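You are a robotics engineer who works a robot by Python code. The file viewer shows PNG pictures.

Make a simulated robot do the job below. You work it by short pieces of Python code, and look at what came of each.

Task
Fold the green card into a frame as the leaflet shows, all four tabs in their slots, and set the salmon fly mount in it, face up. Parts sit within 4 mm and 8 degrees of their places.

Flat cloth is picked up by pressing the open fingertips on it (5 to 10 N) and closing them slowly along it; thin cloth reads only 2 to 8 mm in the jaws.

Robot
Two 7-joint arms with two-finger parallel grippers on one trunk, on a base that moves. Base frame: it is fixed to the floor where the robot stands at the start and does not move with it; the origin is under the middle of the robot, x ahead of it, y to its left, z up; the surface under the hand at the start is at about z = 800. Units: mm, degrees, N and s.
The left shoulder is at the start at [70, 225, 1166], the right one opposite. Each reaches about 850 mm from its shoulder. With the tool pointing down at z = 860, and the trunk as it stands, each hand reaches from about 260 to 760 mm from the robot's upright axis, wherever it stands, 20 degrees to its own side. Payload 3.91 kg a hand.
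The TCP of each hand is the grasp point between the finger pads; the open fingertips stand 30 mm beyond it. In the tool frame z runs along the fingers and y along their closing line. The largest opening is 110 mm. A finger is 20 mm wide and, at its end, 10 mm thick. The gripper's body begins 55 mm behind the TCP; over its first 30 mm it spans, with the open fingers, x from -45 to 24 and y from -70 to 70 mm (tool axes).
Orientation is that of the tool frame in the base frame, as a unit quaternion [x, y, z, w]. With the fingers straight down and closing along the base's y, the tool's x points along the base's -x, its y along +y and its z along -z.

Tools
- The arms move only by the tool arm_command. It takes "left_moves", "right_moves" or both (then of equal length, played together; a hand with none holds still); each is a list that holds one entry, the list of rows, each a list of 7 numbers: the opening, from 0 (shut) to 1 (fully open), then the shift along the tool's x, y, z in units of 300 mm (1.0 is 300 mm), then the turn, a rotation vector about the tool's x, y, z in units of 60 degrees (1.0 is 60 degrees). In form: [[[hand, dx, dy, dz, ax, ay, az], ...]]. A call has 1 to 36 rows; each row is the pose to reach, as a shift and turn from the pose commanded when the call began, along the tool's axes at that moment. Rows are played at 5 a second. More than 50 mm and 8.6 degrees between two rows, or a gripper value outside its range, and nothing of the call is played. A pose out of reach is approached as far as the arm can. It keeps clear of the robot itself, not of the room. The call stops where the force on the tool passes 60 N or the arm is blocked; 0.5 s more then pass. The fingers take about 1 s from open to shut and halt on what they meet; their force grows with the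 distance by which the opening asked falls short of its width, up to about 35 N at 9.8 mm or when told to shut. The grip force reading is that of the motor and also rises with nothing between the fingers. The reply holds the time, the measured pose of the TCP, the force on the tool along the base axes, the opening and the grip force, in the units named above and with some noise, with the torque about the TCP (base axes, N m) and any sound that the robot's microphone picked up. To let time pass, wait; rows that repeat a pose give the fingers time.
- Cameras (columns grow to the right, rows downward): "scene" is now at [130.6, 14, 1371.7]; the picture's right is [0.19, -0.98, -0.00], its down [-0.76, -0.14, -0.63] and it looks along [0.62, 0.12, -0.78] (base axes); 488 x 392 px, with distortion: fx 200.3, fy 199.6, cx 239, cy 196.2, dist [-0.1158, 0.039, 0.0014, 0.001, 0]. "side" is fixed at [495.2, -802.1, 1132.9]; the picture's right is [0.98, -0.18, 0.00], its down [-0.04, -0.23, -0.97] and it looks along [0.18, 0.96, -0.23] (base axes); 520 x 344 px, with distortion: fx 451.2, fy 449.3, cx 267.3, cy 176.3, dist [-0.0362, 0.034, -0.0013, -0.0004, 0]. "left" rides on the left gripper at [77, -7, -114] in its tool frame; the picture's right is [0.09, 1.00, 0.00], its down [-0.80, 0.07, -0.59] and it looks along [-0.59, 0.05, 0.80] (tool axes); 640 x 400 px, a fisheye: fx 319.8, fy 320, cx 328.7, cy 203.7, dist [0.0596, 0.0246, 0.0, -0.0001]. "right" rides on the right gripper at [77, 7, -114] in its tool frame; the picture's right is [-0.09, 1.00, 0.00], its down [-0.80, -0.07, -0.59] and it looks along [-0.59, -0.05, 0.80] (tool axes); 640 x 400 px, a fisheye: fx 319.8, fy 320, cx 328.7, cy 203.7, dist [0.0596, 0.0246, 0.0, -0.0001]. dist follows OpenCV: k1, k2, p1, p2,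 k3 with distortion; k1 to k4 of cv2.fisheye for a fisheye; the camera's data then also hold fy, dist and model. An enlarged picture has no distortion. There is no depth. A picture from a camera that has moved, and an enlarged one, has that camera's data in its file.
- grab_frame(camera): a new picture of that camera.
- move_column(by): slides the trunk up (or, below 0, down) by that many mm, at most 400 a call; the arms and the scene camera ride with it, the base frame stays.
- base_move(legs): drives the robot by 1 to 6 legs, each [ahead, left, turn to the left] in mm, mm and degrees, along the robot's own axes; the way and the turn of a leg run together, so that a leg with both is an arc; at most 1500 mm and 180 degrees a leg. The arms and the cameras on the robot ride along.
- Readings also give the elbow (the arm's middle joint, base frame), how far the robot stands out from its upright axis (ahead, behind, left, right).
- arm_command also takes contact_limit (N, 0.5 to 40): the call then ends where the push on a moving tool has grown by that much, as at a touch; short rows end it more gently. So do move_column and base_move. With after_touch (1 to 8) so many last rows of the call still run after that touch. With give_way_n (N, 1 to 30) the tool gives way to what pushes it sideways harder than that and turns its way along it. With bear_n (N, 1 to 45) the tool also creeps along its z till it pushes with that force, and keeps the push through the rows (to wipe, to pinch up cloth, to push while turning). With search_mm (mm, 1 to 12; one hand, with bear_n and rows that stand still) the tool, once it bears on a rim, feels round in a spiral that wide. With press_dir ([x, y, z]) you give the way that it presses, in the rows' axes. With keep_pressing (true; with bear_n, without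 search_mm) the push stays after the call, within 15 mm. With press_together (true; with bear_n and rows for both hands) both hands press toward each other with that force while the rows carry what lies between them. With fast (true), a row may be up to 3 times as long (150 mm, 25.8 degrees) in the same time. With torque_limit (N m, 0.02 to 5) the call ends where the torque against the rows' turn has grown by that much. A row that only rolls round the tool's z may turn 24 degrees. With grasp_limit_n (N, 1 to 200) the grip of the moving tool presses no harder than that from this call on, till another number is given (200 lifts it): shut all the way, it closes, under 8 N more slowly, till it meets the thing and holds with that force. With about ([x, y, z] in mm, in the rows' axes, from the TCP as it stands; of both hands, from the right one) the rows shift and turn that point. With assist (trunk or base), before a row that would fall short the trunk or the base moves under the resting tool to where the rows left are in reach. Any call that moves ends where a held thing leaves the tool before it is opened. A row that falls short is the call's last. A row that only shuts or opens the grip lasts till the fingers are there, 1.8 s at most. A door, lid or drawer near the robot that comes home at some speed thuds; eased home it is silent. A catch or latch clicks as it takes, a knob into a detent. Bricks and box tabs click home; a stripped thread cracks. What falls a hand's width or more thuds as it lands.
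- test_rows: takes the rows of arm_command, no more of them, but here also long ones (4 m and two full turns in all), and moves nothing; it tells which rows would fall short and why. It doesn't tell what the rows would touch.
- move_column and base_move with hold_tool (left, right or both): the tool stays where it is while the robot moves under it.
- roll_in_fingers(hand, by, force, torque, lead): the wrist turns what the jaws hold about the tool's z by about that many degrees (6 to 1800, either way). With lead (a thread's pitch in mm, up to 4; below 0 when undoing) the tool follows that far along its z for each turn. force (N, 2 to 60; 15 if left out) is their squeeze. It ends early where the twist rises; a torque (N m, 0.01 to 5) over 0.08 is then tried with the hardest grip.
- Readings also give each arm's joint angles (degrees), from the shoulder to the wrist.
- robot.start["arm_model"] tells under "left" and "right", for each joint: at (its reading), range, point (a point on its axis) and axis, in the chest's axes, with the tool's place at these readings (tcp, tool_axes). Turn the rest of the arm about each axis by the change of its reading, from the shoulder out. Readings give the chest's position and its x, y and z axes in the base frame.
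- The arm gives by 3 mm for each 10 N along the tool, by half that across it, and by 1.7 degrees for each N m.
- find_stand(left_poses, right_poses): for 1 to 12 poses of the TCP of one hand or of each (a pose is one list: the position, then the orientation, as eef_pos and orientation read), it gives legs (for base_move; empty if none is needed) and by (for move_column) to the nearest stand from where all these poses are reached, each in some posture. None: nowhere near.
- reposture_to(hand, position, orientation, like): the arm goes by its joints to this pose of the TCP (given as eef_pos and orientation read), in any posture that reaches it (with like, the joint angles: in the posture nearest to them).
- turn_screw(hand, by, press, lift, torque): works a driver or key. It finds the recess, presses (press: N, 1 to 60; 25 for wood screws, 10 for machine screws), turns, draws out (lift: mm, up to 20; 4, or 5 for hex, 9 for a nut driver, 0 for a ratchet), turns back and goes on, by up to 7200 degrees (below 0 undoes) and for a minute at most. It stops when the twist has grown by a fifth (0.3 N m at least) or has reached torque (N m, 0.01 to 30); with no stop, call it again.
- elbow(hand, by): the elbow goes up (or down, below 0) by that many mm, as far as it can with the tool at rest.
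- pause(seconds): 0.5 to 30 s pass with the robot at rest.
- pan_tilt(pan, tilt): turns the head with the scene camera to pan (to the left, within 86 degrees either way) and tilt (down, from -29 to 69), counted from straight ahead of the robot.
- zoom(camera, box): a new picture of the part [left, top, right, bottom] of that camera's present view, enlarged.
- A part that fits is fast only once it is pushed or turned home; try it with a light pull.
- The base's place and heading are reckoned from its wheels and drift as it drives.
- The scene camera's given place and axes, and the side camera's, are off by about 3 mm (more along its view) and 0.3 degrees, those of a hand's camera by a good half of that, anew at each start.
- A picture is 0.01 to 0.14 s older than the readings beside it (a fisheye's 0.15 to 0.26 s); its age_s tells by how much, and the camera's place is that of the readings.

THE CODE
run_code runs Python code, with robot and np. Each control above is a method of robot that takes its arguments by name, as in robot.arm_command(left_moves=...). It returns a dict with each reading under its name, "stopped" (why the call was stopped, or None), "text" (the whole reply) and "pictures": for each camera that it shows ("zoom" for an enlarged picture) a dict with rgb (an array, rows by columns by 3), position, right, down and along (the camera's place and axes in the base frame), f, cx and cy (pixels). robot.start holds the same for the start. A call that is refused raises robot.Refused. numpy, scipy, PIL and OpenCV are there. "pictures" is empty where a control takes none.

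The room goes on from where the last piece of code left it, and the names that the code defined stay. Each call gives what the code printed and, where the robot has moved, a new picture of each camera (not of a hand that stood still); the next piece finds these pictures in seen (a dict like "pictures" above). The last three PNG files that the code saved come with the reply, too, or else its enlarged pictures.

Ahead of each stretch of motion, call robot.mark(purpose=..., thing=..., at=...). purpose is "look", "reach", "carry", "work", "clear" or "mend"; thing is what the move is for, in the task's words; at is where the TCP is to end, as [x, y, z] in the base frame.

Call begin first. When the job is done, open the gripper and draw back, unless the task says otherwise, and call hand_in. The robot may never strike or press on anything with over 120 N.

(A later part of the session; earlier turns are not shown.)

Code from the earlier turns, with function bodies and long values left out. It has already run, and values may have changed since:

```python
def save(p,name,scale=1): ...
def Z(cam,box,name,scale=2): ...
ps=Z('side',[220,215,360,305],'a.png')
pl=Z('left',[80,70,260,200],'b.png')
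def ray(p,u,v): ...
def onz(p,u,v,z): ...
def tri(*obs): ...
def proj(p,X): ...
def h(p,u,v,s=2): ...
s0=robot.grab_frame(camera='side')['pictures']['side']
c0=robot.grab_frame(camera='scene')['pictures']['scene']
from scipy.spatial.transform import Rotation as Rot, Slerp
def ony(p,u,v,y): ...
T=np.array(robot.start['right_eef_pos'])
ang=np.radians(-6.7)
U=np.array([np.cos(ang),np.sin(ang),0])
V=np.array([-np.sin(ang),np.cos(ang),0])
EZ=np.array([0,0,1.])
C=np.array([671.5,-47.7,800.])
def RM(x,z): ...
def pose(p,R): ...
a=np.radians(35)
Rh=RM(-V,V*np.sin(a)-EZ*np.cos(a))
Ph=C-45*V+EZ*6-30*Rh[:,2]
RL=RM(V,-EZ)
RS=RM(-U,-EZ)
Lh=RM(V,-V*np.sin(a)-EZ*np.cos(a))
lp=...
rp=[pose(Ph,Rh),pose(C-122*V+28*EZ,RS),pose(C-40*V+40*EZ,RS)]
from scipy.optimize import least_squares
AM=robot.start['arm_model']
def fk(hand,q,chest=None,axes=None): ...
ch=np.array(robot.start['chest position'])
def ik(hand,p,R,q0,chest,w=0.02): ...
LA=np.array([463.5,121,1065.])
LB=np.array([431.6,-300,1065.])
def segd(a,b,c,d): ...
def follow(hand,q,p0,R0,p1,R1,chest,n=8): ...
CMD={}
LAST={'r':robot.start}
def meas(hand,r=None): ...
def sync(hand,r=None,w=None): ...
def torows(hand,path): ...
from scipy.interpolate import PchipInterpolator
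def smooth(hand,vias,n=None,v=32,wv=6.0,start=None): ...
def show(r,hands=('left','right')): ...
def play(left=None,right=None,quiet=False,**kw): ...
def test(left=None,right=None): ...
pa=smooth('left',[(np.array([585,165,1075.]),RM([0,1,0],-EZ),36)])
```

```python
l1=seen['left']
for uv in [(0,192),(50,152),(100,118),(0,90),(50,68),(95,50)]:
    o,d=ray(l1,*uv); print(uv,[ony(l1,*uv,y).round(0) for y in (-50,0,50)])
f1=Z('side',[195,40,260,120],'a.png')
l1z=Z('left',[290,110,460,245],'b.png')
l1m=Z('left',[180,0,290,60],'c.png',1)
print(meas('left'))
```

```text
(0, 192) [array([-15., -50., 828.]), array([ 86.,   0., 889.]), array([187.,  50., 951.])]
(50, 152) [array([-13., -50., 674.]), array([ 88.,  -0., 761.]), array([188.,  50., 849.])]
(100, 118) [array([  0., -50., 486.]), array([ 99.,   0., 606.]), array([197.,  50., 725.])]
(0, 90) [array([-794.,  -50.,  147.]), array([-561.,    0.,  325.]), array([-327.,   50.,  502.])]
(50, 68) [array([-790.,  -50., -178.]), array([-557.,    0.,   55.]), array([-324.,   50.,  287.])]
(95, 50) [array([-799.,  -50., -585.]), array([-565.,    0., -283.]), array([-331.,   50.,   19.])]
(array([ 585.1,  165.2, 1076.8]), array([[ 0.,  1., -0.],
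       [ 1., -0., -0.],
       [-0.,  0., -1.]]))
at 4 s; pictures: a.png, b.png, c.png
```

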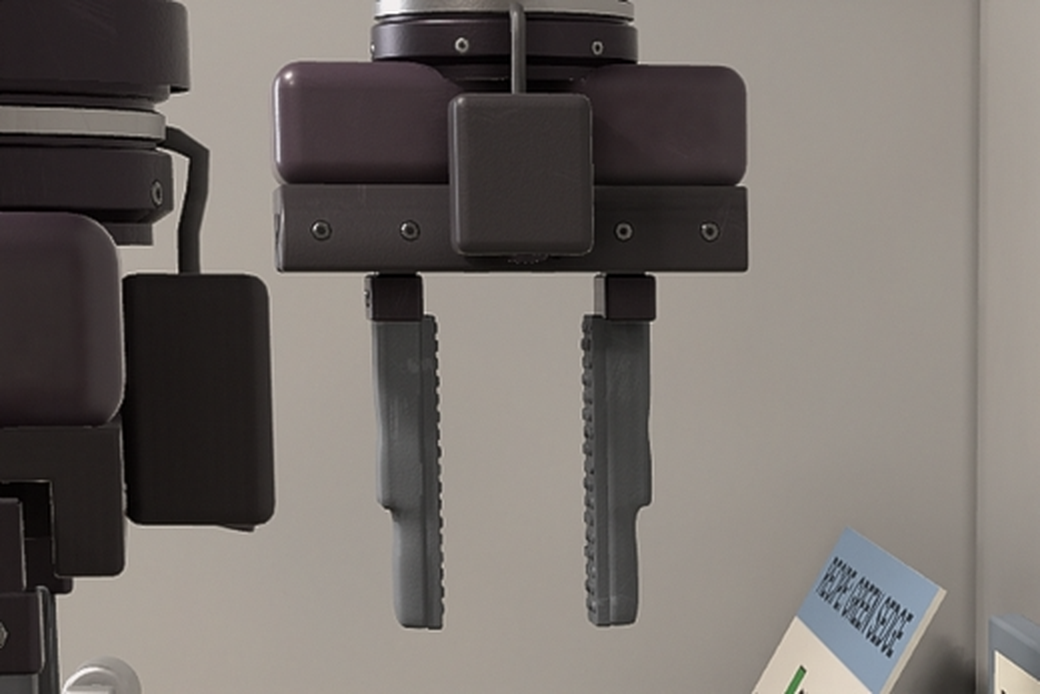

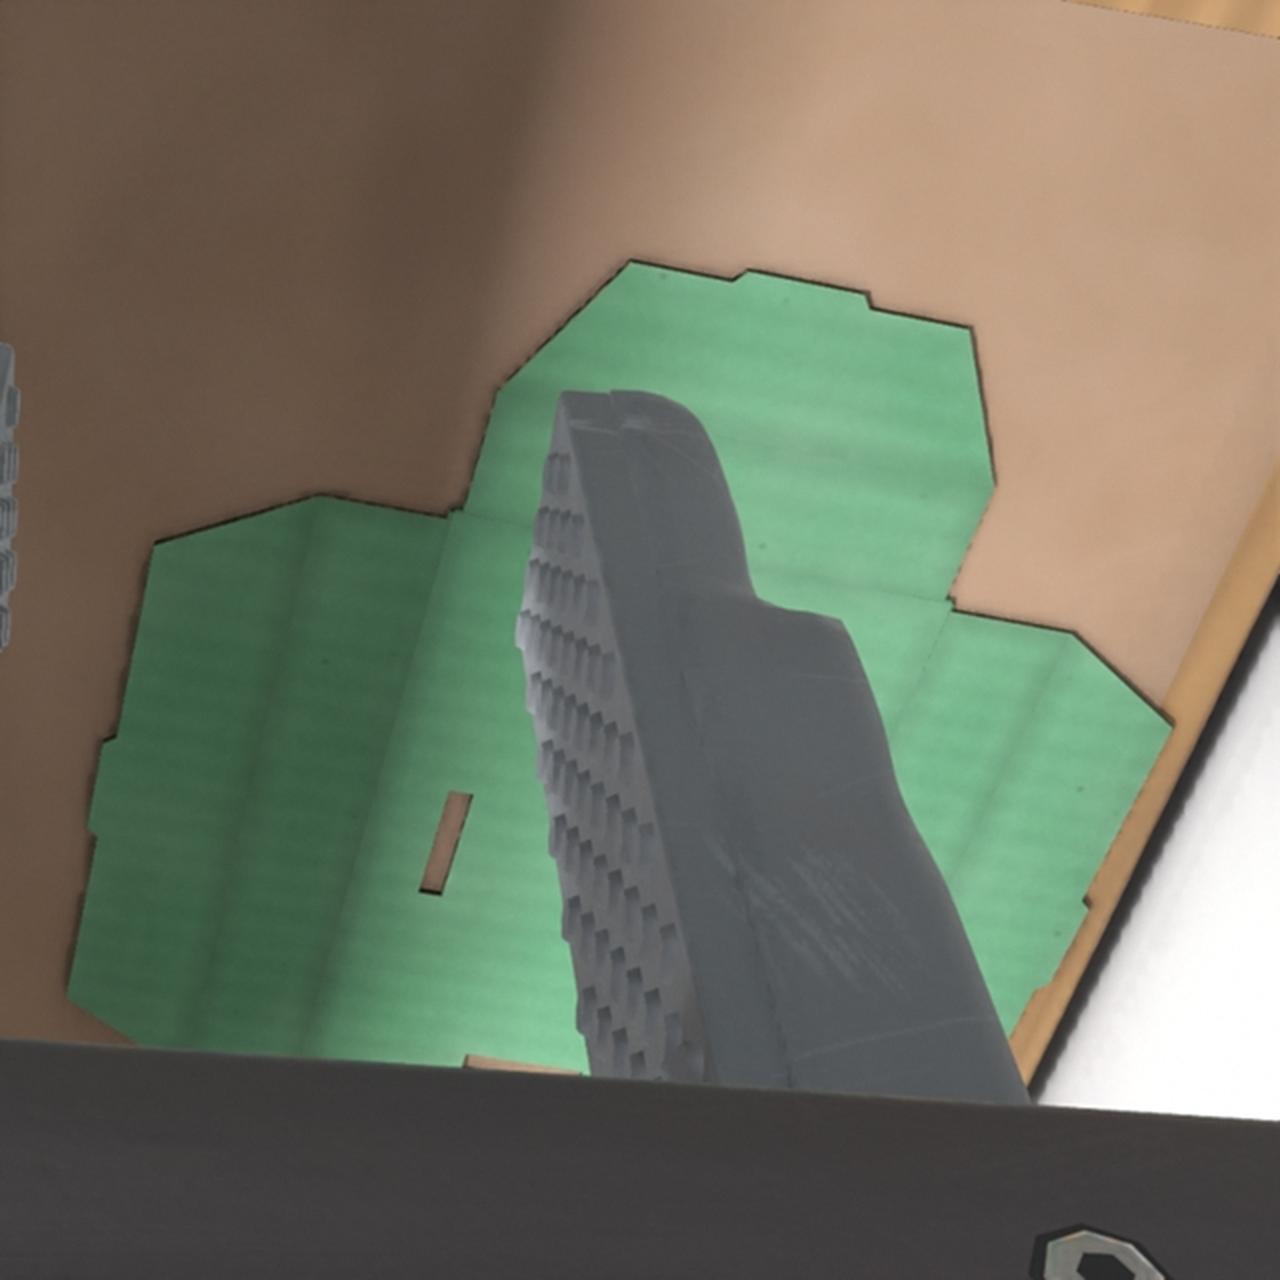

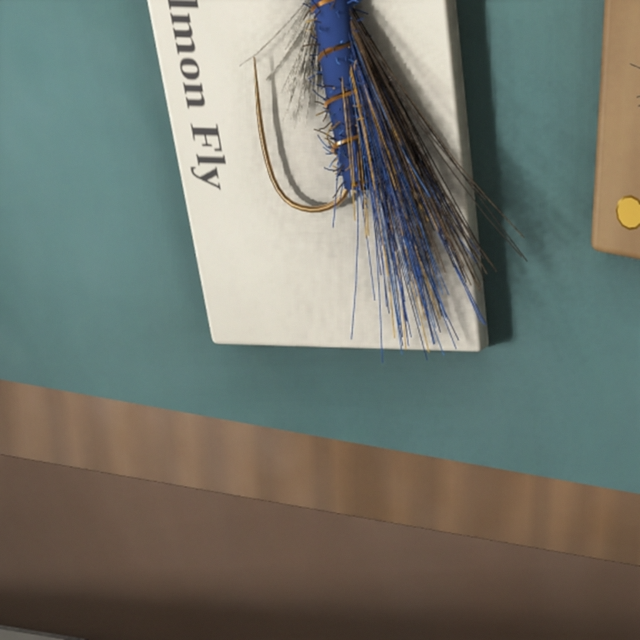

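```python
P1={'Ltip n':(630,262),'Ltip f':(971,328),'Ltab n':(747,270),'Ltab f':(866,294),'Lcr2 n':(497,392),'Lcr2 f':(996,485),'base n+':(451,510),'base f+':(955,600),'ncr2+':(320,495),'ntip+':(155,544),'ntip-':(69,998),'fcr2+':(1074,633),'ftip+':(1174,727),'ftab+':(1089,909),'ftab-':(1049,985),'nslot a':(450,791),'nslot b':(472,794),'nslot c':(442,895),'nslot d':(419,892),'ntab+':(103,743),'ntab-':(89,828)}
for k,uv in P1.items():
    X=onz(*h(l1z,*uv),799.5); print(k,X,np.array([(X-C)@U,(X-C)@V]))
print(tri(h(l1z,155,544),h(pl,888,453)),tri(h(l1z,630,262),h(pl,1174,771)),tri(h(l1z,69,998),h(pl,386,352)))
robot.mark(purpose='reach',thing='green card',at=[748,80,1076])
r=robot.base_move(legs=[[146,6,-8]]); LAST['r']=r; show(r); print(r['robot x, y, heading'])
sync('left');sync('right')
```

```text
Ltip n [654.3  90.  799.5] [-33.2 134.7]
Ltip f [718.9  82.8 799.5] [ 31.9 135.1]
Ltab n [675.6  90.3 799.5] [-12.  137.5]
Ltab f [698.1  87.6 799.5] [ 10.7 137.5]
Lcr2 n [634.   62.7 799.5] [-50.2 105.2]
Lcr2 f [732.3  51.6 799.5] [ 48.8 105.8]
base n+ [628.6  37.3 799.5] [-52.5  79.4]
base f+ [731.1  25.9 799.5] [50.6 80.1]
ncr2+ [603.   38.4 799.5] [-78.   77.5]
ntip+ [571.9  25.  799.5] [-107.4   60.5]
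ntip- [558.6 -93.2 799.5] [-106.8  -58.4]
fcr2+ [757.   20.5 799.5] [77.  77.7]
ftip+ [784.3   0.  799.5] [106.4  60.6]
ftab+ [781.  -48.4 799.5] [108.9  12.1]
ftab- [778.5 -70.5 799.5] [109.  -10.2]
nslot a [637.1 -28.9 799.5] [-36.4  14.7]
nslot b [641.8 -29.2 799.5] [-31.6  14.9]
nslot c [639.  -56.7 799.5] [-31.3 -12.7]
nslot d [633.9 -56.3 799.5] [-36.4 -12.9]
ntab+ [563.6 -22.9 799.5] [-110.1   12. ]
ntab- [561.5 -45.1 799.5] [-109.6  -10.2]
(array([572. ,  23.1, 796.9]), [0.4, 0.4]) (array([654.9,  88.6, 796.9]), [0.3, 0.3]) (array([558.5, -96.2, 796.3]), [0.2, 0.2])
left [ 746.3   76.2 1075. ] F [ 0.   0.  -0.5] T [0.03, -0.01, 0.01] open 36.4 0.0 q [ 134.   12. -140.   72.  -69.   52.   50.] elb [ 472.  229. 1361.]
right [ 579.2 -273.2 1035.4] F [-0.4 -0.4 -0.5] T [-0.01, 0.02, 0.01] open 109.8 0.1 q [ 130.   41. -117.  105.  -84.   28.  148.] elb [ 337. -447. 1312.]
t 6.5 stopped None ['chest position: [149.3, -5.1, 1165.4]']
[137.4, -3.5, -8.2]
at 7 s; pictures: scene, right, left, side
```

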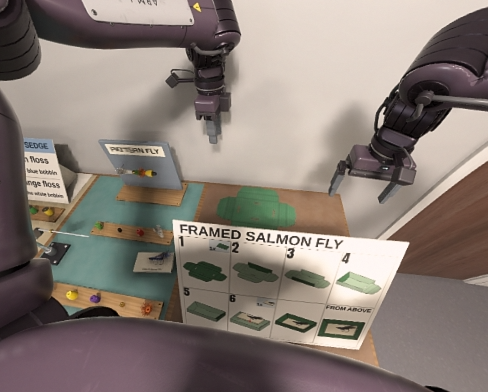

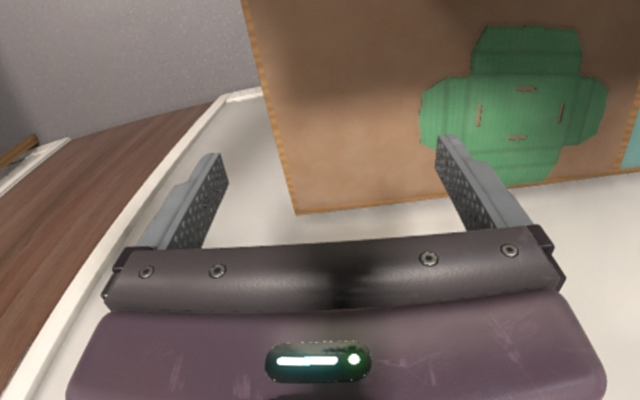

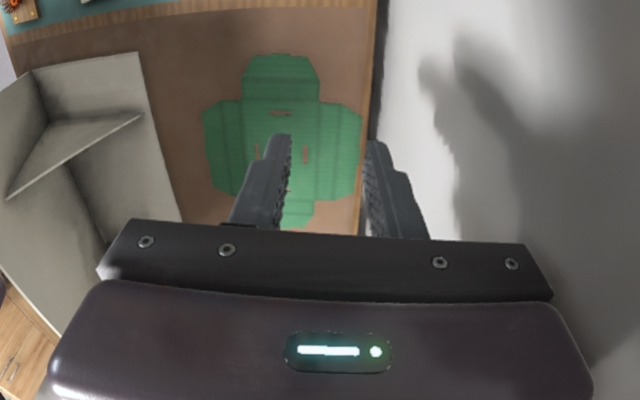

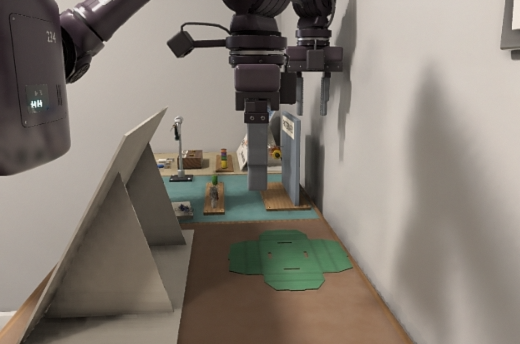

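```python
r2=seen['right']; l2=seen['left']; c2=seen['scene']; s2=seen['side']
l2z=Z('left',[195,45,375,235],'a.png')
r2z=Z('right',[412,18,615,195],'b.png')
r2w=Z('right',[190,70,280,130],'c.png',1)
```

```text
at 7 s; pictures: a.png, b.png, c.png
```

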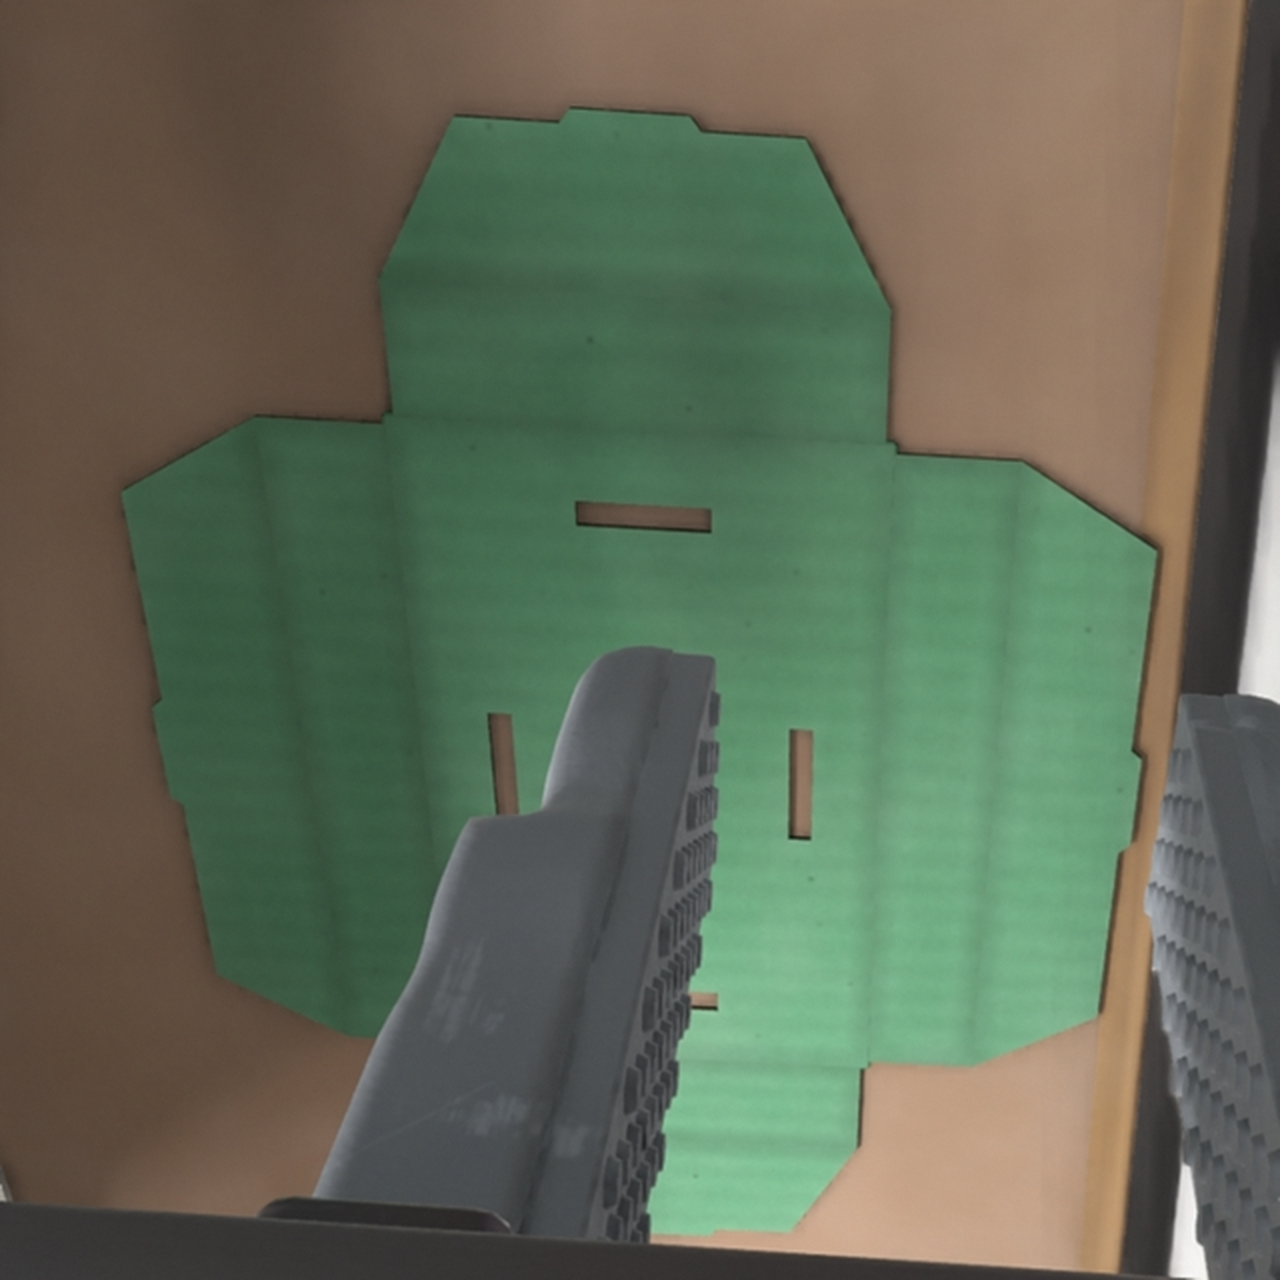

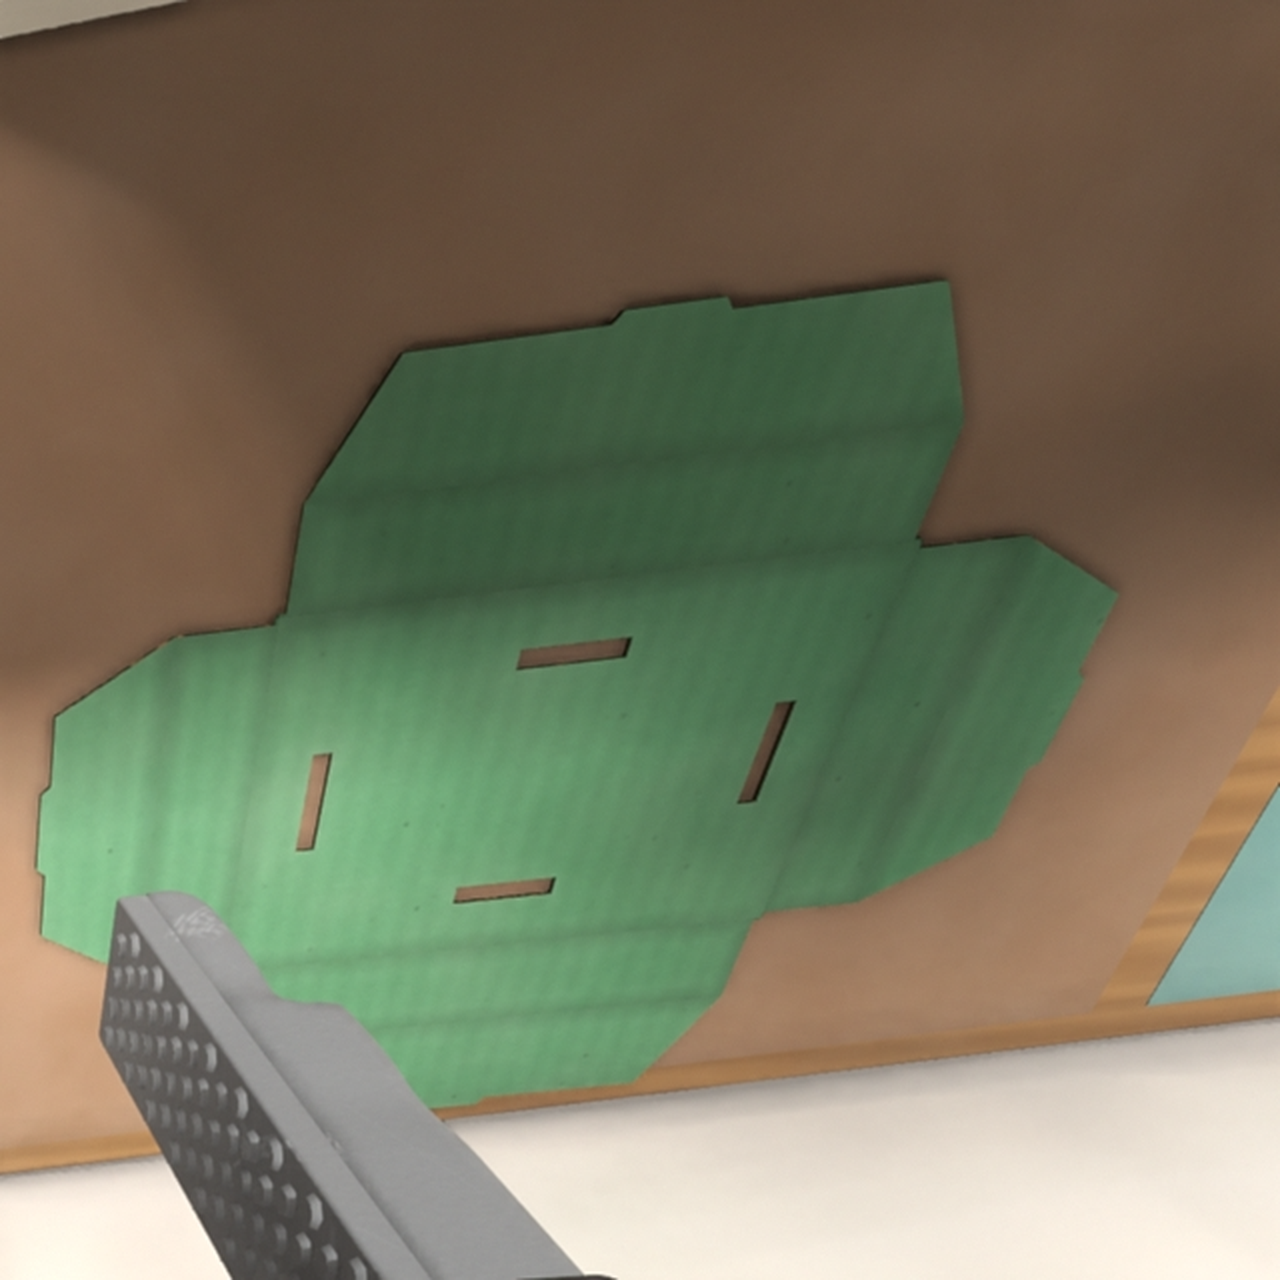

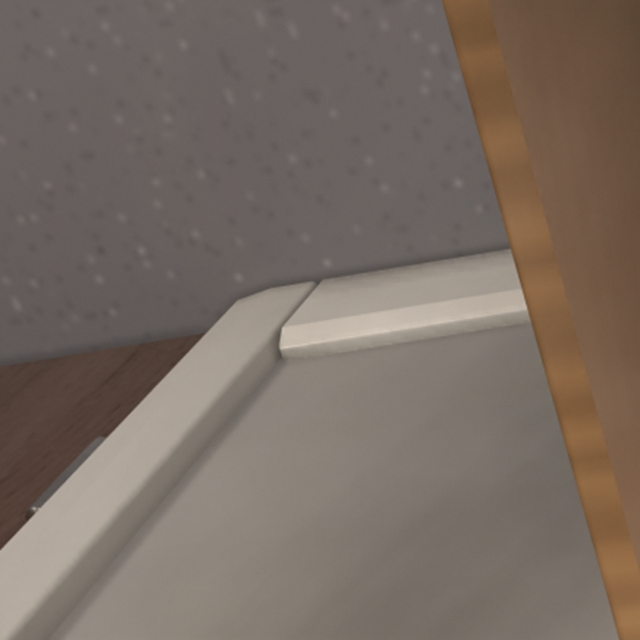

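```python
print('skirting floor',onz(r2w,320,279,0),onz(r2w,510,248,0))
for z in (70,80,90,100,110,120): print(z,onz(r2w,283,326,z),onz(r2w,283,359,z))
# card model: a (half width to hinge), b (half length), L1, L2, tab, tip half-lengths, slot
names=['a','b','L1','L2','tab','ta','tb','g','si','so','sl','tw']
d0=np.array([51.5,79,26,29.5,2.8,32.5,59.5,2,20,15,14,11.2])
def cp(d,k):
    a,b,L1,L2,tab,ta,tb,g,si,so,sl,tw=d
    side,kind,s=k
    e=a if side in 'FN' else b; o=b if side in 'FN' else a; t=tb if side in 'FN' else ta
    n,l={'tip':(e+L1+L2,t),'cr2':(e+L1,o-g),'cor':(e,o),'tab':(e+L1+L2+tab,tw),'si':(e-si,sl),'so':(e-so,sl)}[kind]
    return {'F':(n,s*l),'N':(-n,s*l),'L':(s*l,n),'R':(s*l,-n)}[side]
OB={'l2':(l2z,{('L','tip',-1):(454,116),('L','tip',1):(806,139),('L','tab',-1):(570,108),('L','tab',1):(691,116),('L','cr2',-1):(381,277),('L','cr2',1):(891,308),('N','cor',1):(384,413),('F','cor',1):(896,443),('N','cr2',1):(254,417),('F','cr2',1):(1022,461),('N','tip',1):(122,492),('F','tip',1):(1157,550),('N','tip',-1):(217,972),('F','tip',-1):(1099,1016),('F','cr2',-1):(973,1066),('F','cor',-1):(869,1068),('F','tab',1):(1141,758),('F','tab',-1):(1131,846),('N','tab',1):(153,706),('N','tab',-1):(171,797),('L','so',-1):(576,501),('L','so',1):(711,509),('L','si',1):(711,533),('L','si',-1):(576,525),('F','si',1):(790,730),('F','so',1):(813,731),('F','so',-1):(811,840),('F','si',-1):(788,839),('N','so',1):(488,713),('N','si',1):(511,714),('R','cr2',1):(858,1147),('R','tip',1):(791,1232)}),
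'r2':(r2z,{('N','tip',-1):(403,353),('N','tip',1):(947,281),('N','tab',-1):(623,311),('N','tab',1):(727,297),('N','cr2',-1):(305,502),('N','cr2',1):(963,414),('N','cor',-1):(280,616),('N','cor',1):(923,538),('R','cr2',-1):(175,638),('R','tip',-1):(56,717),('R','tip',1):(42,937),('L','cr2',-1):(1029,536),('L','tip',-1):(1118,595),('L','tip',1):(993,834),('L','cr2',1):(860,901),('F','cr2',1):(721,996),('F','tip',1):(633,1082),('N','so',-1):(522,650),('N','so',1):(633,637),('N','si',1):(626,656),('N','si',-1):(516,670),('F','si',-1):(458,888),('F','si',1):(556,877),('F','so',1):(551,893),('F','so',-1):(453,903),('R','so',-1):(314,755),('R','si',-1):(332,753),('R','si',1):(313,850),('R','so',1):(296,852),('L','si',-1):(778,703),('L','so',-1):(796,701),('L','so',1):(755,802),('L','si',1):(737,804)}),
'side':(ps,{('N','tip',-1):(68,424),('N','tip',1):(77,228),('N','cr2',-1):(196,453),('N','cr2',1):(185,203),('R','tip',-1):(418,569),('R','tip',1):(727,559),('R','cr2',-1):(331,506),('R','cr2',1):(779,492),('L','tip',-1):(334,125),('L','tip',1):(566,119),('F','tip',-1):(988,399),('F','tip',1):(879,208),('F','cr2',-1):(881,433),('F','cr2',1):(754,188)})}
def w3(pose_,uv):
    x,y,z,t=pose_; t=np.radians(t); return np.array([x+uv[0]*np.cos(t)-uv[1]*np.sin(t),y+uv[0]*np.sin(t)+uv[1]*np.cos(t),z])
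def res(d,pose_,ob,s=2):
    p,o=ob; X=np.array([w3(pose_,cp(d,k)) for k in o]); return (proj(p,X)-((np.array(list(o.values()))+.5)/s-.5)).ravel()
s=least_squares(lambda x:np.r_[res(x[:12],x[12:16],OB['l2']),res(x[:12],x[16:20],OB['r2']),res(x[:12],x[20:24],OB['side']),(x[14]+x[18]-2*799)*3],np.r_[d0,[671,-47,799,-6.7]*3])
print(dict(zip(names,s.x[:12].round(2).tolist())));print(s.x[12:].reshape(3,4).round(2).tolist(),np.std(s.fun)); D=s.x[:12]
s=least_squares(lambda x:np.r_[res(x[:12],x[12:16],OB['l2']),res(x[:12],x[12:16],OB['r2'])],np.r_[d0,[671,-47,799,-6.7]])
print(s.x.round(2).tolist(),np.std(s.fun))
```

```text
skirting floor [ 742.1 -679.4    0. ] [ 751.  -567.9   -0. ]
70 [ 746.2 -683.4   70. ] [ 762.8 -691.    70. ]
80 [ 743.9 -679.5   80. ] [ 760.4 -687.    80. ]
90 [ 741.7 -675.5   90. ] [ 758. -683.   90.]
100 [ 739.5 -671.6  100. ] [ 755.6 -679.   100. ]
110 [ 737.2 -667.6  110. ] [ 753.2 -674.9  110. ]
120 [ 735.  -663.7  120. ] [ 750.8 -670.9  120. ]
{'a': 51.39, 'b': 78.34, 'L1': 26.1, 'L2': 29.22, 'tab': 2.54, 'ta': 32.41, 'tb': 59.18, 'g': 2.28, 'si': 20.62, 'so': 15.66, 'sl': 13.86, 'tw': 11.18}
[[672.36, -45.1, 799.01, -6.62], [675.84, -47.54, 798.99, -6.61], [671.65, -50.29, 800.94, -6.63]] 0.5204494169040312
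[50.56, 78.58, 26.19, 29.44, 2.7, 31.83, 59.18, 2.16, 20.37, 15.41, 13.94, 11.22, 673.97, -46.53, 798.14, -6.37] 3.2067768233496925
at 7 s; pictures: none, as the robot has not moved
```

```python
def setcard(x,y,z,t):
    global C,U,V
    C=np.array([x,y,z],float); t=np.radians(t); U=np.array([np.cos(t),np.sin(t),0]); V=np.array([-np.sin(t),np.cos(t),0])
setcard(674,-46.5,798.5,-6.62)
a=np.radians(40)
Rh=RM(-V,V*np.sin(a)-EZ*np.cos(a))
def tcp_for(pt,R,loc): return np.array(pt,float)-R@np.array(loc,float)
Ph=tcp_for(C-48*V,Rh,[10,0,30])
def Rwork(n,xdir,lean):
    # n outward; lean>0: the hand's body leans inward over the box
    l=np.radians(lean); return RM(xdir,n*np.sin(l)-EZ*np.cos(l))
def padpose(pt,n,xdir,lean,w):
    R=Rwork(n,xdir,lean); sg=np.sign(R[:,1]@n); return [tcp_for(pt,R,[0,sg*w/2,30]),R,w]
r=LAST['r']; chest=np.array(r['chest position']); AX=np.array(r['chest axes'])
def ik2(hand,p,R,q0,w=0.02):
    rg=np.array(AM[hand]['range']); r=LAST['r']; chest=np.array(r['chest position']); AX=r['chest axes']
    off=np.array(r[hand+'_eef_pos'])-fk(hand,r[hand+'_joint angles'],chest,AX)[0][-1]
    def f(q):
        P,Rt=fk(hand,q,chest+off,AX)
        return np.r_[P[-1]-p,np.degrees(Rot.from_matrix(Rt@R.T).as_rotvec())*3,w*(q-q0)]
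    s=least_squares(f,np.clip(q0,rg[:,0]+.1,rg[:,1]-.1),bounds=(rg[:,0],rg[:,1]))
    return s.x,np.linalg.norm(s.fun[:6]),fk(hand,s.x,chest+off,AX)[0]
def clr(P): return min(segd(P[3],P[4],LA,LB),segd(P[4],P[5],LA,LB),segd(P[5],P[6],LA,LB),segd(P[1],P[3],LA,LB))
def simul(hand,path,every=3,q=None):
    q=np.array(LAST['r'][hand+'_joint angles']) if q is None else q
    for i,(p,R,w) in enumerate(path):
        q,e,P=ik2(hand,p,R,q)
        if i%every==every-1 or i==len(path)-1:
            cam=p+R@[82,0,-128]
            print(hand,i,p.round(0),'err %.1f'%e,q.round(0),'j5',P[4].round(0),'clr %.0f'%clr(P),'cam %.0f'%segd(cam,cam,LA,LB))
    return q
p0,R0,_=CMD['right']
mid=Slerp([0,1],Rot.from_matrix([R0,Rh]))([.3,.92]).as_matrix()
pR=smooth('right',[(np.array([625,-230,1000.]),mid[0],60),(Ph+EZ*50-V*10,mid[1],0),(Ph+EZ*8,Rh,0)])
C2=C-25*U
pL=smooth('left',[(np.array([722,60,1020.]),RM(V,-EZ),45),padpose(C2+114*U+14*V+25*EZ,U,V,-2.5,64)],n=len(pR))
simul('right',pR); q=simul('left',pL)
simul('left',[padpose(C2+114*U+8*V,U,V,-2.5,64),padpose(C2+50*U+8*V+35*EZ,U,V,20,64),padpose(C2-114*U+8*V,-U,V,-2.5,64),padpose(C2+140*V,V,-U,-4,36)],1,q)
test(left=pL,right=pR)
```

```text
right 2 [ 595. -262. 1027.] err 0.0 [ 129.   41. -117.  105.  -79.   27.  142.] j5 [ 556. -252. 1283.] clr 181 cam 112
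right 5 [ 624. -231. 1001.] err 0.0 [ 124.   42. -117.  105.  -67.   22.  128.] j5 [ 564. -259. 1253.] clr 183 cam 106
right 8 [ 643. -193.  971.] err 0.0 [ 118.   42. -117.  104.  -55.   20.  112.] j5 [ 573. -263. 1213.] clr 183 cam 122
right 11 [ 658. -151.  933.] err 0.0 [ 111.   40. -119.  101.  -42.   21.   94.] j5 [ 589. -260. 1161.] clr 153 cam 169
right 14 [ 666. -116.  879.] err 0.0 [ 103.   35. -122.   94.  -29.   25.   75.] j5 [ 609. -256. 1091.] clr 124 cam 239
right 17 [ 667. -106.  836.] err 0.0 [  97.   31. -124.   88.  -23.   27.   66.] j5 [ 618. -256. 1042.] clr 107 cam 282
left 2 [ 735.   71. 1055.] err 0.0 [ 133.   15. -137.   77.  -68.   48.   55.] j5 [ 686.   46. 1296.] clr 232 cam 308
left 5 [ 722.   56. 1009.] err 0.0 [ 129.   16. -134.   82.  -64.   41.   62.] j5 [ 677.   38. 1256.] clr 226 cam 278
left 8 [722.  35. 963.] err 0.0 [ 123.   14. -133.   80.  -61.   38.   65.] j5 [ 682.   20. 1213.] clr 213 cam 272
left 11 [725.   8. 918.] err 0.0 [ 116.    9. -133.   75.  -59.   36.   67.] j5 [ 689.   -5. 1170.] clr 193 cam 276
left 14 [730. -24. 873.] err 0.0 [ 109.    2. -134.   67.  -57.   36.   68.] j5 [ 697.  -37. 1126.] clr 166 cam 292
left 17 [734. -39. 855.] err 0.0 [ 106.   -1. -135.   62.  -56.   37.   68.] j5 [ 701.  -52. 1106.] clr 152 cam 302
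left 0 [733. -45. 830.] err 0.0 [ 103.   -3. -136.   59.  -54.   36.   69.] j5 [ 701.  -58. 1082.] clr 139 cam 309
left 1 [660. -37. 851.] err 0.0 [ 114.    9. -131.  101.  -50.   -3.   91.] j5 [ 574.  -27. 1101.] clr 126 cam 192
left 2 [567. -26. 830.] err 0.0 [ 112.   11. -128.  107.  -52.    9.   94.] j5 [ 545.  -23. 1093.] clr 96 cam 155
left 3 [663.  80. 830.] err 0.0 [ 104.   33. -123.   95.  -60.   11.  153.] j5 [ 652.   93. 1093.] clr 168 cam 162
every row is in reach
at 7 s; pictures: scene, side
```

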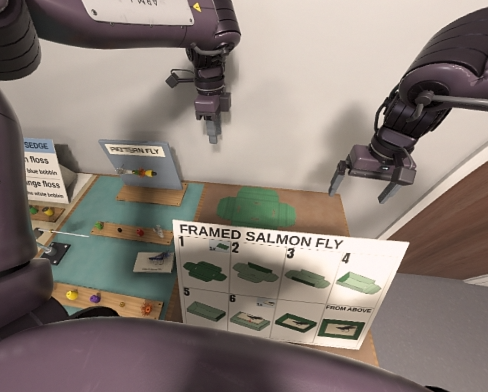

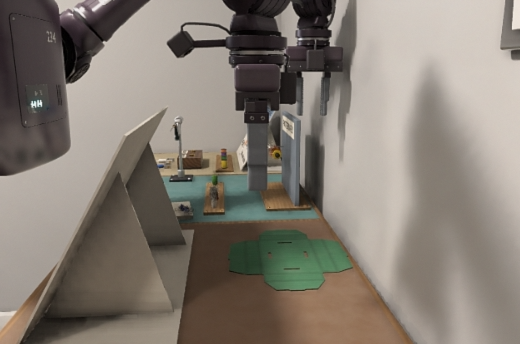

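```python
C2=C-31*U
pL=smooth('left',[(np.array([720,60,1020.]),RM(V,-EZ),45),padpose(C2+113*U+18*V+30*EZ,U,V,-2.5,64)],n=len(pR))
robot.mark(purpose='reach',thing='green card',at=[float(x) for x in pR[-1][0]])
r=play(left=pL,right=pR)
print(CMD['left'][0],CMD['right'][0])
l3=robot.grab_frame(camera='left')['pictures']['left']; save(l3,'a.png',2)
r3=robot.grab_frame(camera='right')['pictures']['right']; save(r3,'b.png',2)
s3=Z('side',[200,140,400,310],'c.png')
```

```text
left [726.2 -33.6 863.7] F [-0.5  0.  -0.8] T [0.0, 0.02, 0.02] open 62.8 0.0 q [ 104.    3. -128.   63.  -63.   31.   64.] elb [ 534.  166. 1230.]
right [ 665.1 -105.8  836.6] F [ 0.2 -0.2  0.2] T [-0.01, -0.02, -0.01] open 0.1 27.3 q [  99.   30. -128.   88.  -20.   28.   68.] elb [ 425. -412. 1194.]
t 11.1 stopped None ["left joints allow a turn about the tool's z of: [250.0, -120.0]", "right joints allow a turn about the tool's z of: [130.0, -250.0]", 'chest position: [148.3, -4.3, 1167.0]']
[727.1 -34.5 859.9] [ 667.1 -105.7  835.9]
at 11 s; pictures: scene, right, left, side, a.png, b.png, c.png
```

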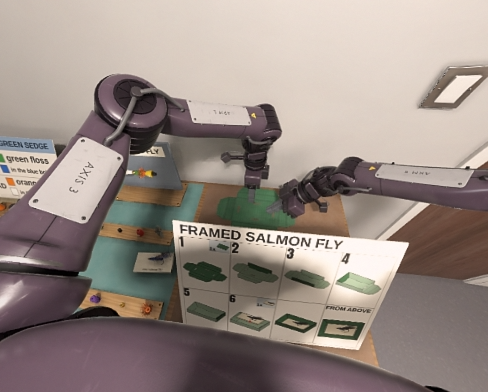

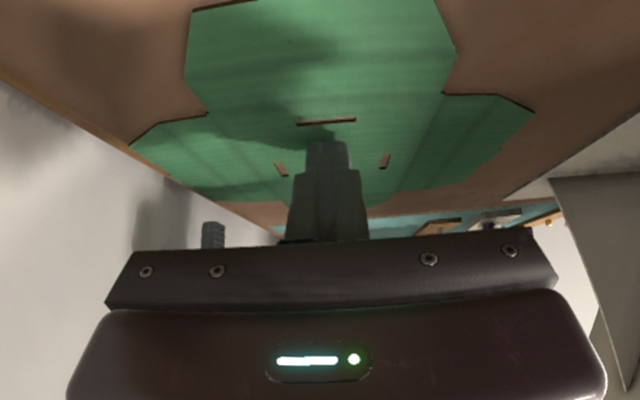

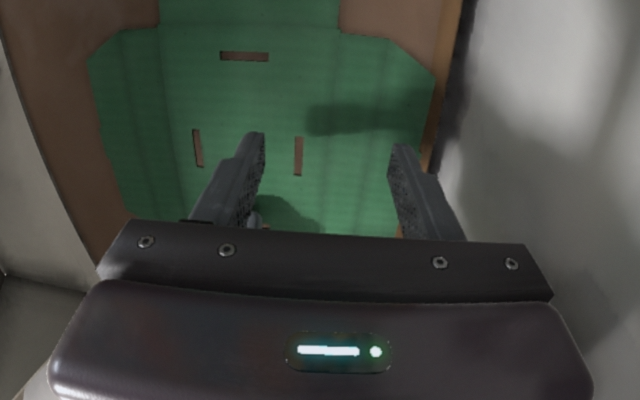

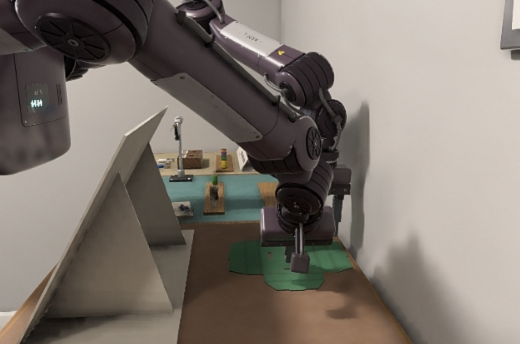

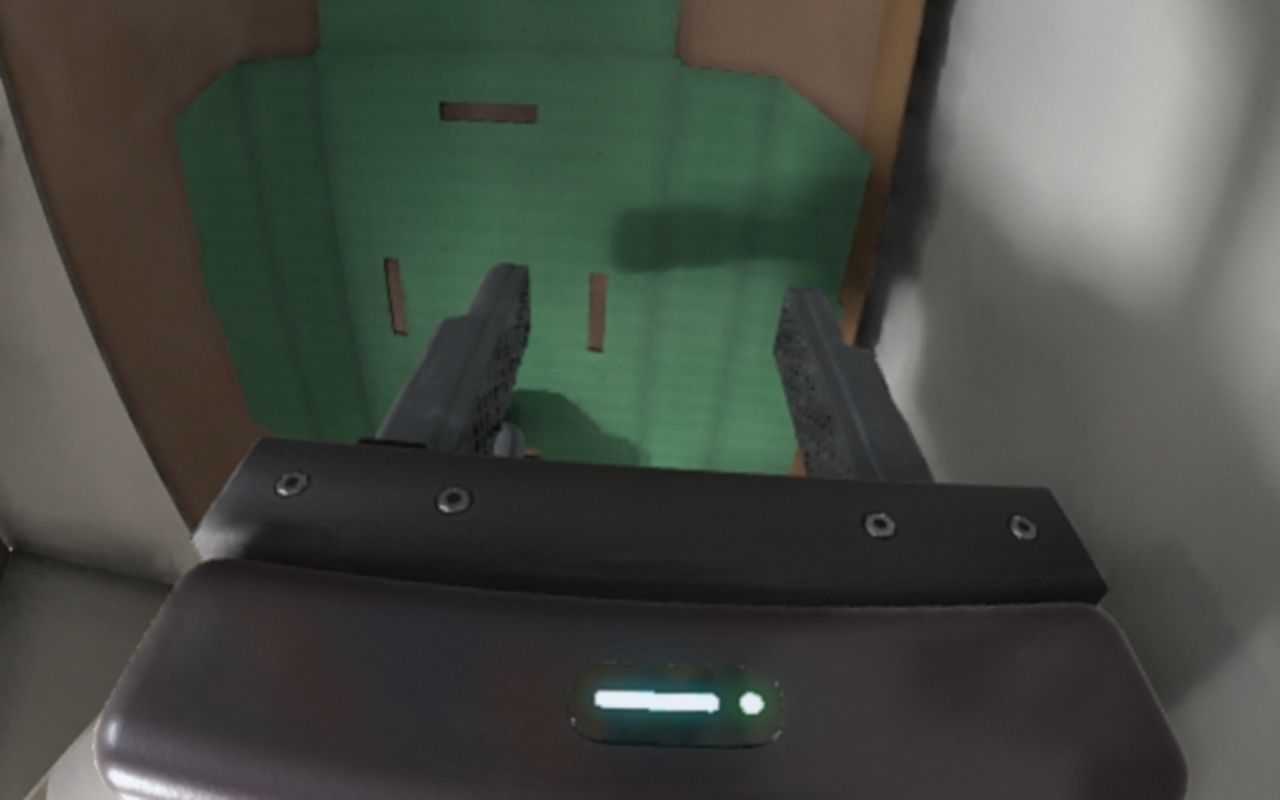

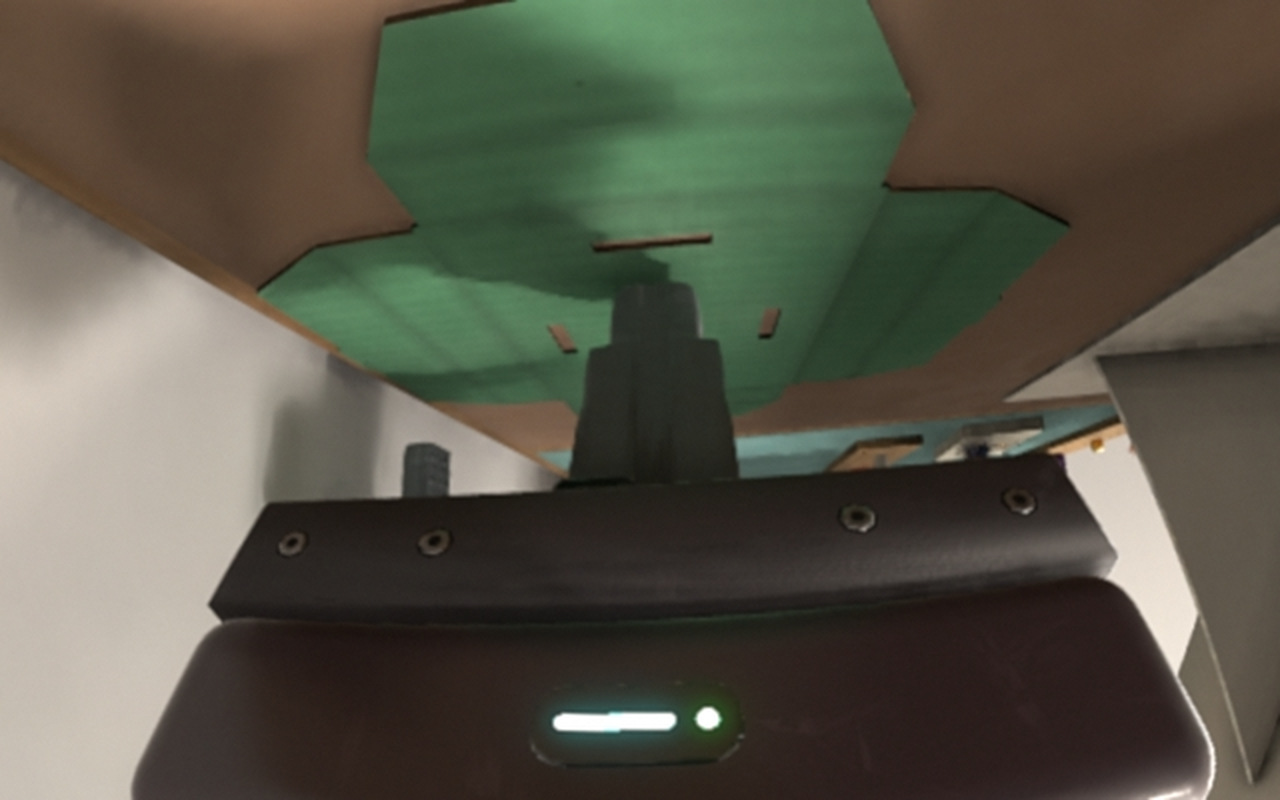

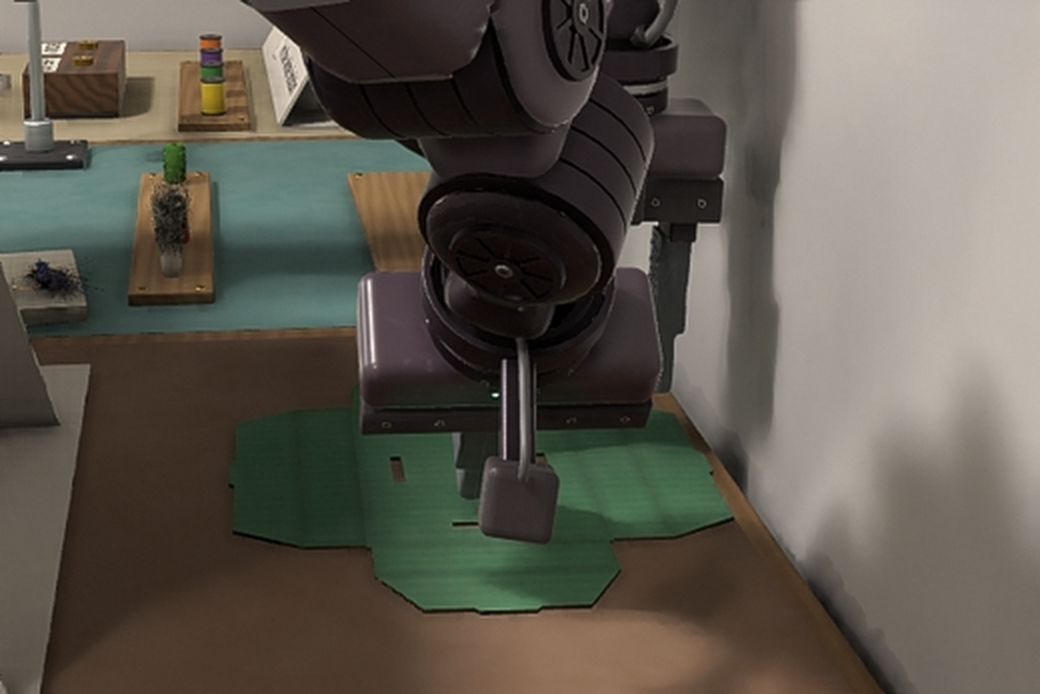

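```python
def fitcard(ob,s=2,z=None,x0=None):
    x0=np.array(x0 if x0 is not None else [C[0],C[1],C[2],np.degrees(np.arctan2(U[1],U[0]))])
    f=(lambda x:res(D,x,ob,s)) if z is None else (lambda x:np.r_[res(D,x,ob,s),(x[2]-z)*100])
    q=least_squares(f,x0); print('fit',q.x.round(2).tolist(),'rms %.2f'%np.std(q.fun)); return q.x
fitcard((l3,{('N','tip',1):(173,122),('N','cr2',1):(240,60),('F','cr2',1):(777,78),('F','tip',1):(871,158),('L','so',-1):(440,101),('L','si',1):(537,124),('F','si',1):(590,273),('F','so',-1):(603,351),('N','so',1):(384,258),('N','si',-1):(407,334),('N','tip',-1):(252,426),('N','cor',1):(313,49),('F','cor',1):(682,59)}))
fitcard((r3,{('R','tip',1):(385,25),('R','cr2',1):(368,161),('R','cr2',-1):(914,110),('N','cr2',-1):(997,191),('N','tip',-1):(1070,227),('F','cr2',-1):(320,247),('F','tip',-1):(258,293),('R','so',1):(592,243),('R','so',-1):(713,234),('F','so',-1):(547,325),('F','si',1):(578,351),('N','so',-1):(781,308),('N','si',1):(757,338)}))
p,R=meas('right'); print(p+R@[10,0,30], np.degrees(Rot.from_matrix(R@CMD['right'][1].T).as_rotvec()))
p,R=meas('left'); print(p+R@[0,31.4,30], np.degrees(Rot.from_matrix(R@CMD['left'][1].T).as_rotvec()))
g=robot.grab_frame(camera='left'); print(g['text'])
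```

```text
fit [671.23, -43.92, 801.57, -6.54] rms 0.78
fit [671.02, -44.38, 803.12, -6.7] rms 0.63
[666.4 -94.3 807.2] [0.  0.1 0. ]
[756.2 -36.9 832.5] [ 0.2 -0.2  0.1]
taken
at 11 s; pictures: none, as the robot has not moved
```

```python
setcard(671.1,-44.1,800,-6.6)
def lin(hand,d,n,w=None):
    p,R,w0=CMD[hand]; w=w0 if w is None else w
    return [[p+np.array(d)*(i+1)/n,R,w0+(w-w0)*(i+1)/n] for i in range(n)]
robot.mark(purpose='reach',thing='green card',at=[float(x) for x in CMD['right'][0]-EZ*8])
r=play(right=lin('right',-EZ*13+V*2-U*1,6),contact_limit=2.5)
p,R=meas('right'); print('edge',p+R@[10,0,30])
if r['stopped']:
    robot.mark(purpose='work',thing='green card',at=[float(x) for x in CMD['right'][0]-U*28])
    pa=lin('right',-U*28,6); pa=[list(CMD['right'])]+pa
    r=play(right=pa,bear_n=5,press_dir=[float(x) for x in CMD['right'][1].T@(-EZ)])
    p,R=meas('right'); print('edge',p+R@[10,0,30])
def G(cam,name,scale=2):
    p=robot.grab_frame(camera=cam)['pictures'][cam]; save(p,name,scale); return p
l4=G('left','a.png'); r4=G('right','b.png')
```

```text
left [726.2 -33.6 863.5] F [0.5 0.3 0.4] T [-0.02, 0.0, -0.01] open 62.8 0.0 q [ 104.    2. -128.   63.  -63.   31.   64.] elb [ 538.  163. 1232.]
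right [ 664.8 -105.6  831.5] F [-0.4  0.  -0.1] T [0.02, 0.01, 0.02] open 0.1 26.9 q [  98.   30. -128.   88.  -19.   27.   68.] elb [ 425. -408. 1195.]
t 12.6 stopped stopped in row 5 (right hand): the force on the tool changed by as much as was asked; the commanded pose now lies on the row's line, as far along as the tool got ["right joints allow a turn about the tool's z of: [130.0, -250.0]", 'chest position: [148.3, -4.3, 1167.0]', "stopped in row 5 (right hand): the force on the tool changed by as much as was asked; the commanded pose now lies on the row's line, as far along as the tool got"]
edge [666.1 -94.  802.1]
left [726.  -33.7 863.6] F [-0.1 -0.3  0.5] T [0.0, 0.01, 0.0] open 62.8 0.0 q [ 104.    2. -128.   63.  -63.   31.   64.] elb [ 538.  163. 1232.]
right [ 637.3 -101.7  831.7] F [ 0.6 -0.5  5.9] T [0.06, -0.05, 0.0] open 0.1 26.9 q [  98.   33. -128.   94.  -20.   23.   68.] elb [ 412. -422. 1193.]
t 14.4 stopped None ["right joints allow a turn about the tool's z of: [120.0, -250.0]", 'chest position: [147.9, -4.4, 1167.0]']
edge [638.8 -90.1 802.3]
at 14 s; pictures: scene, right, side, a.png, b.png
```

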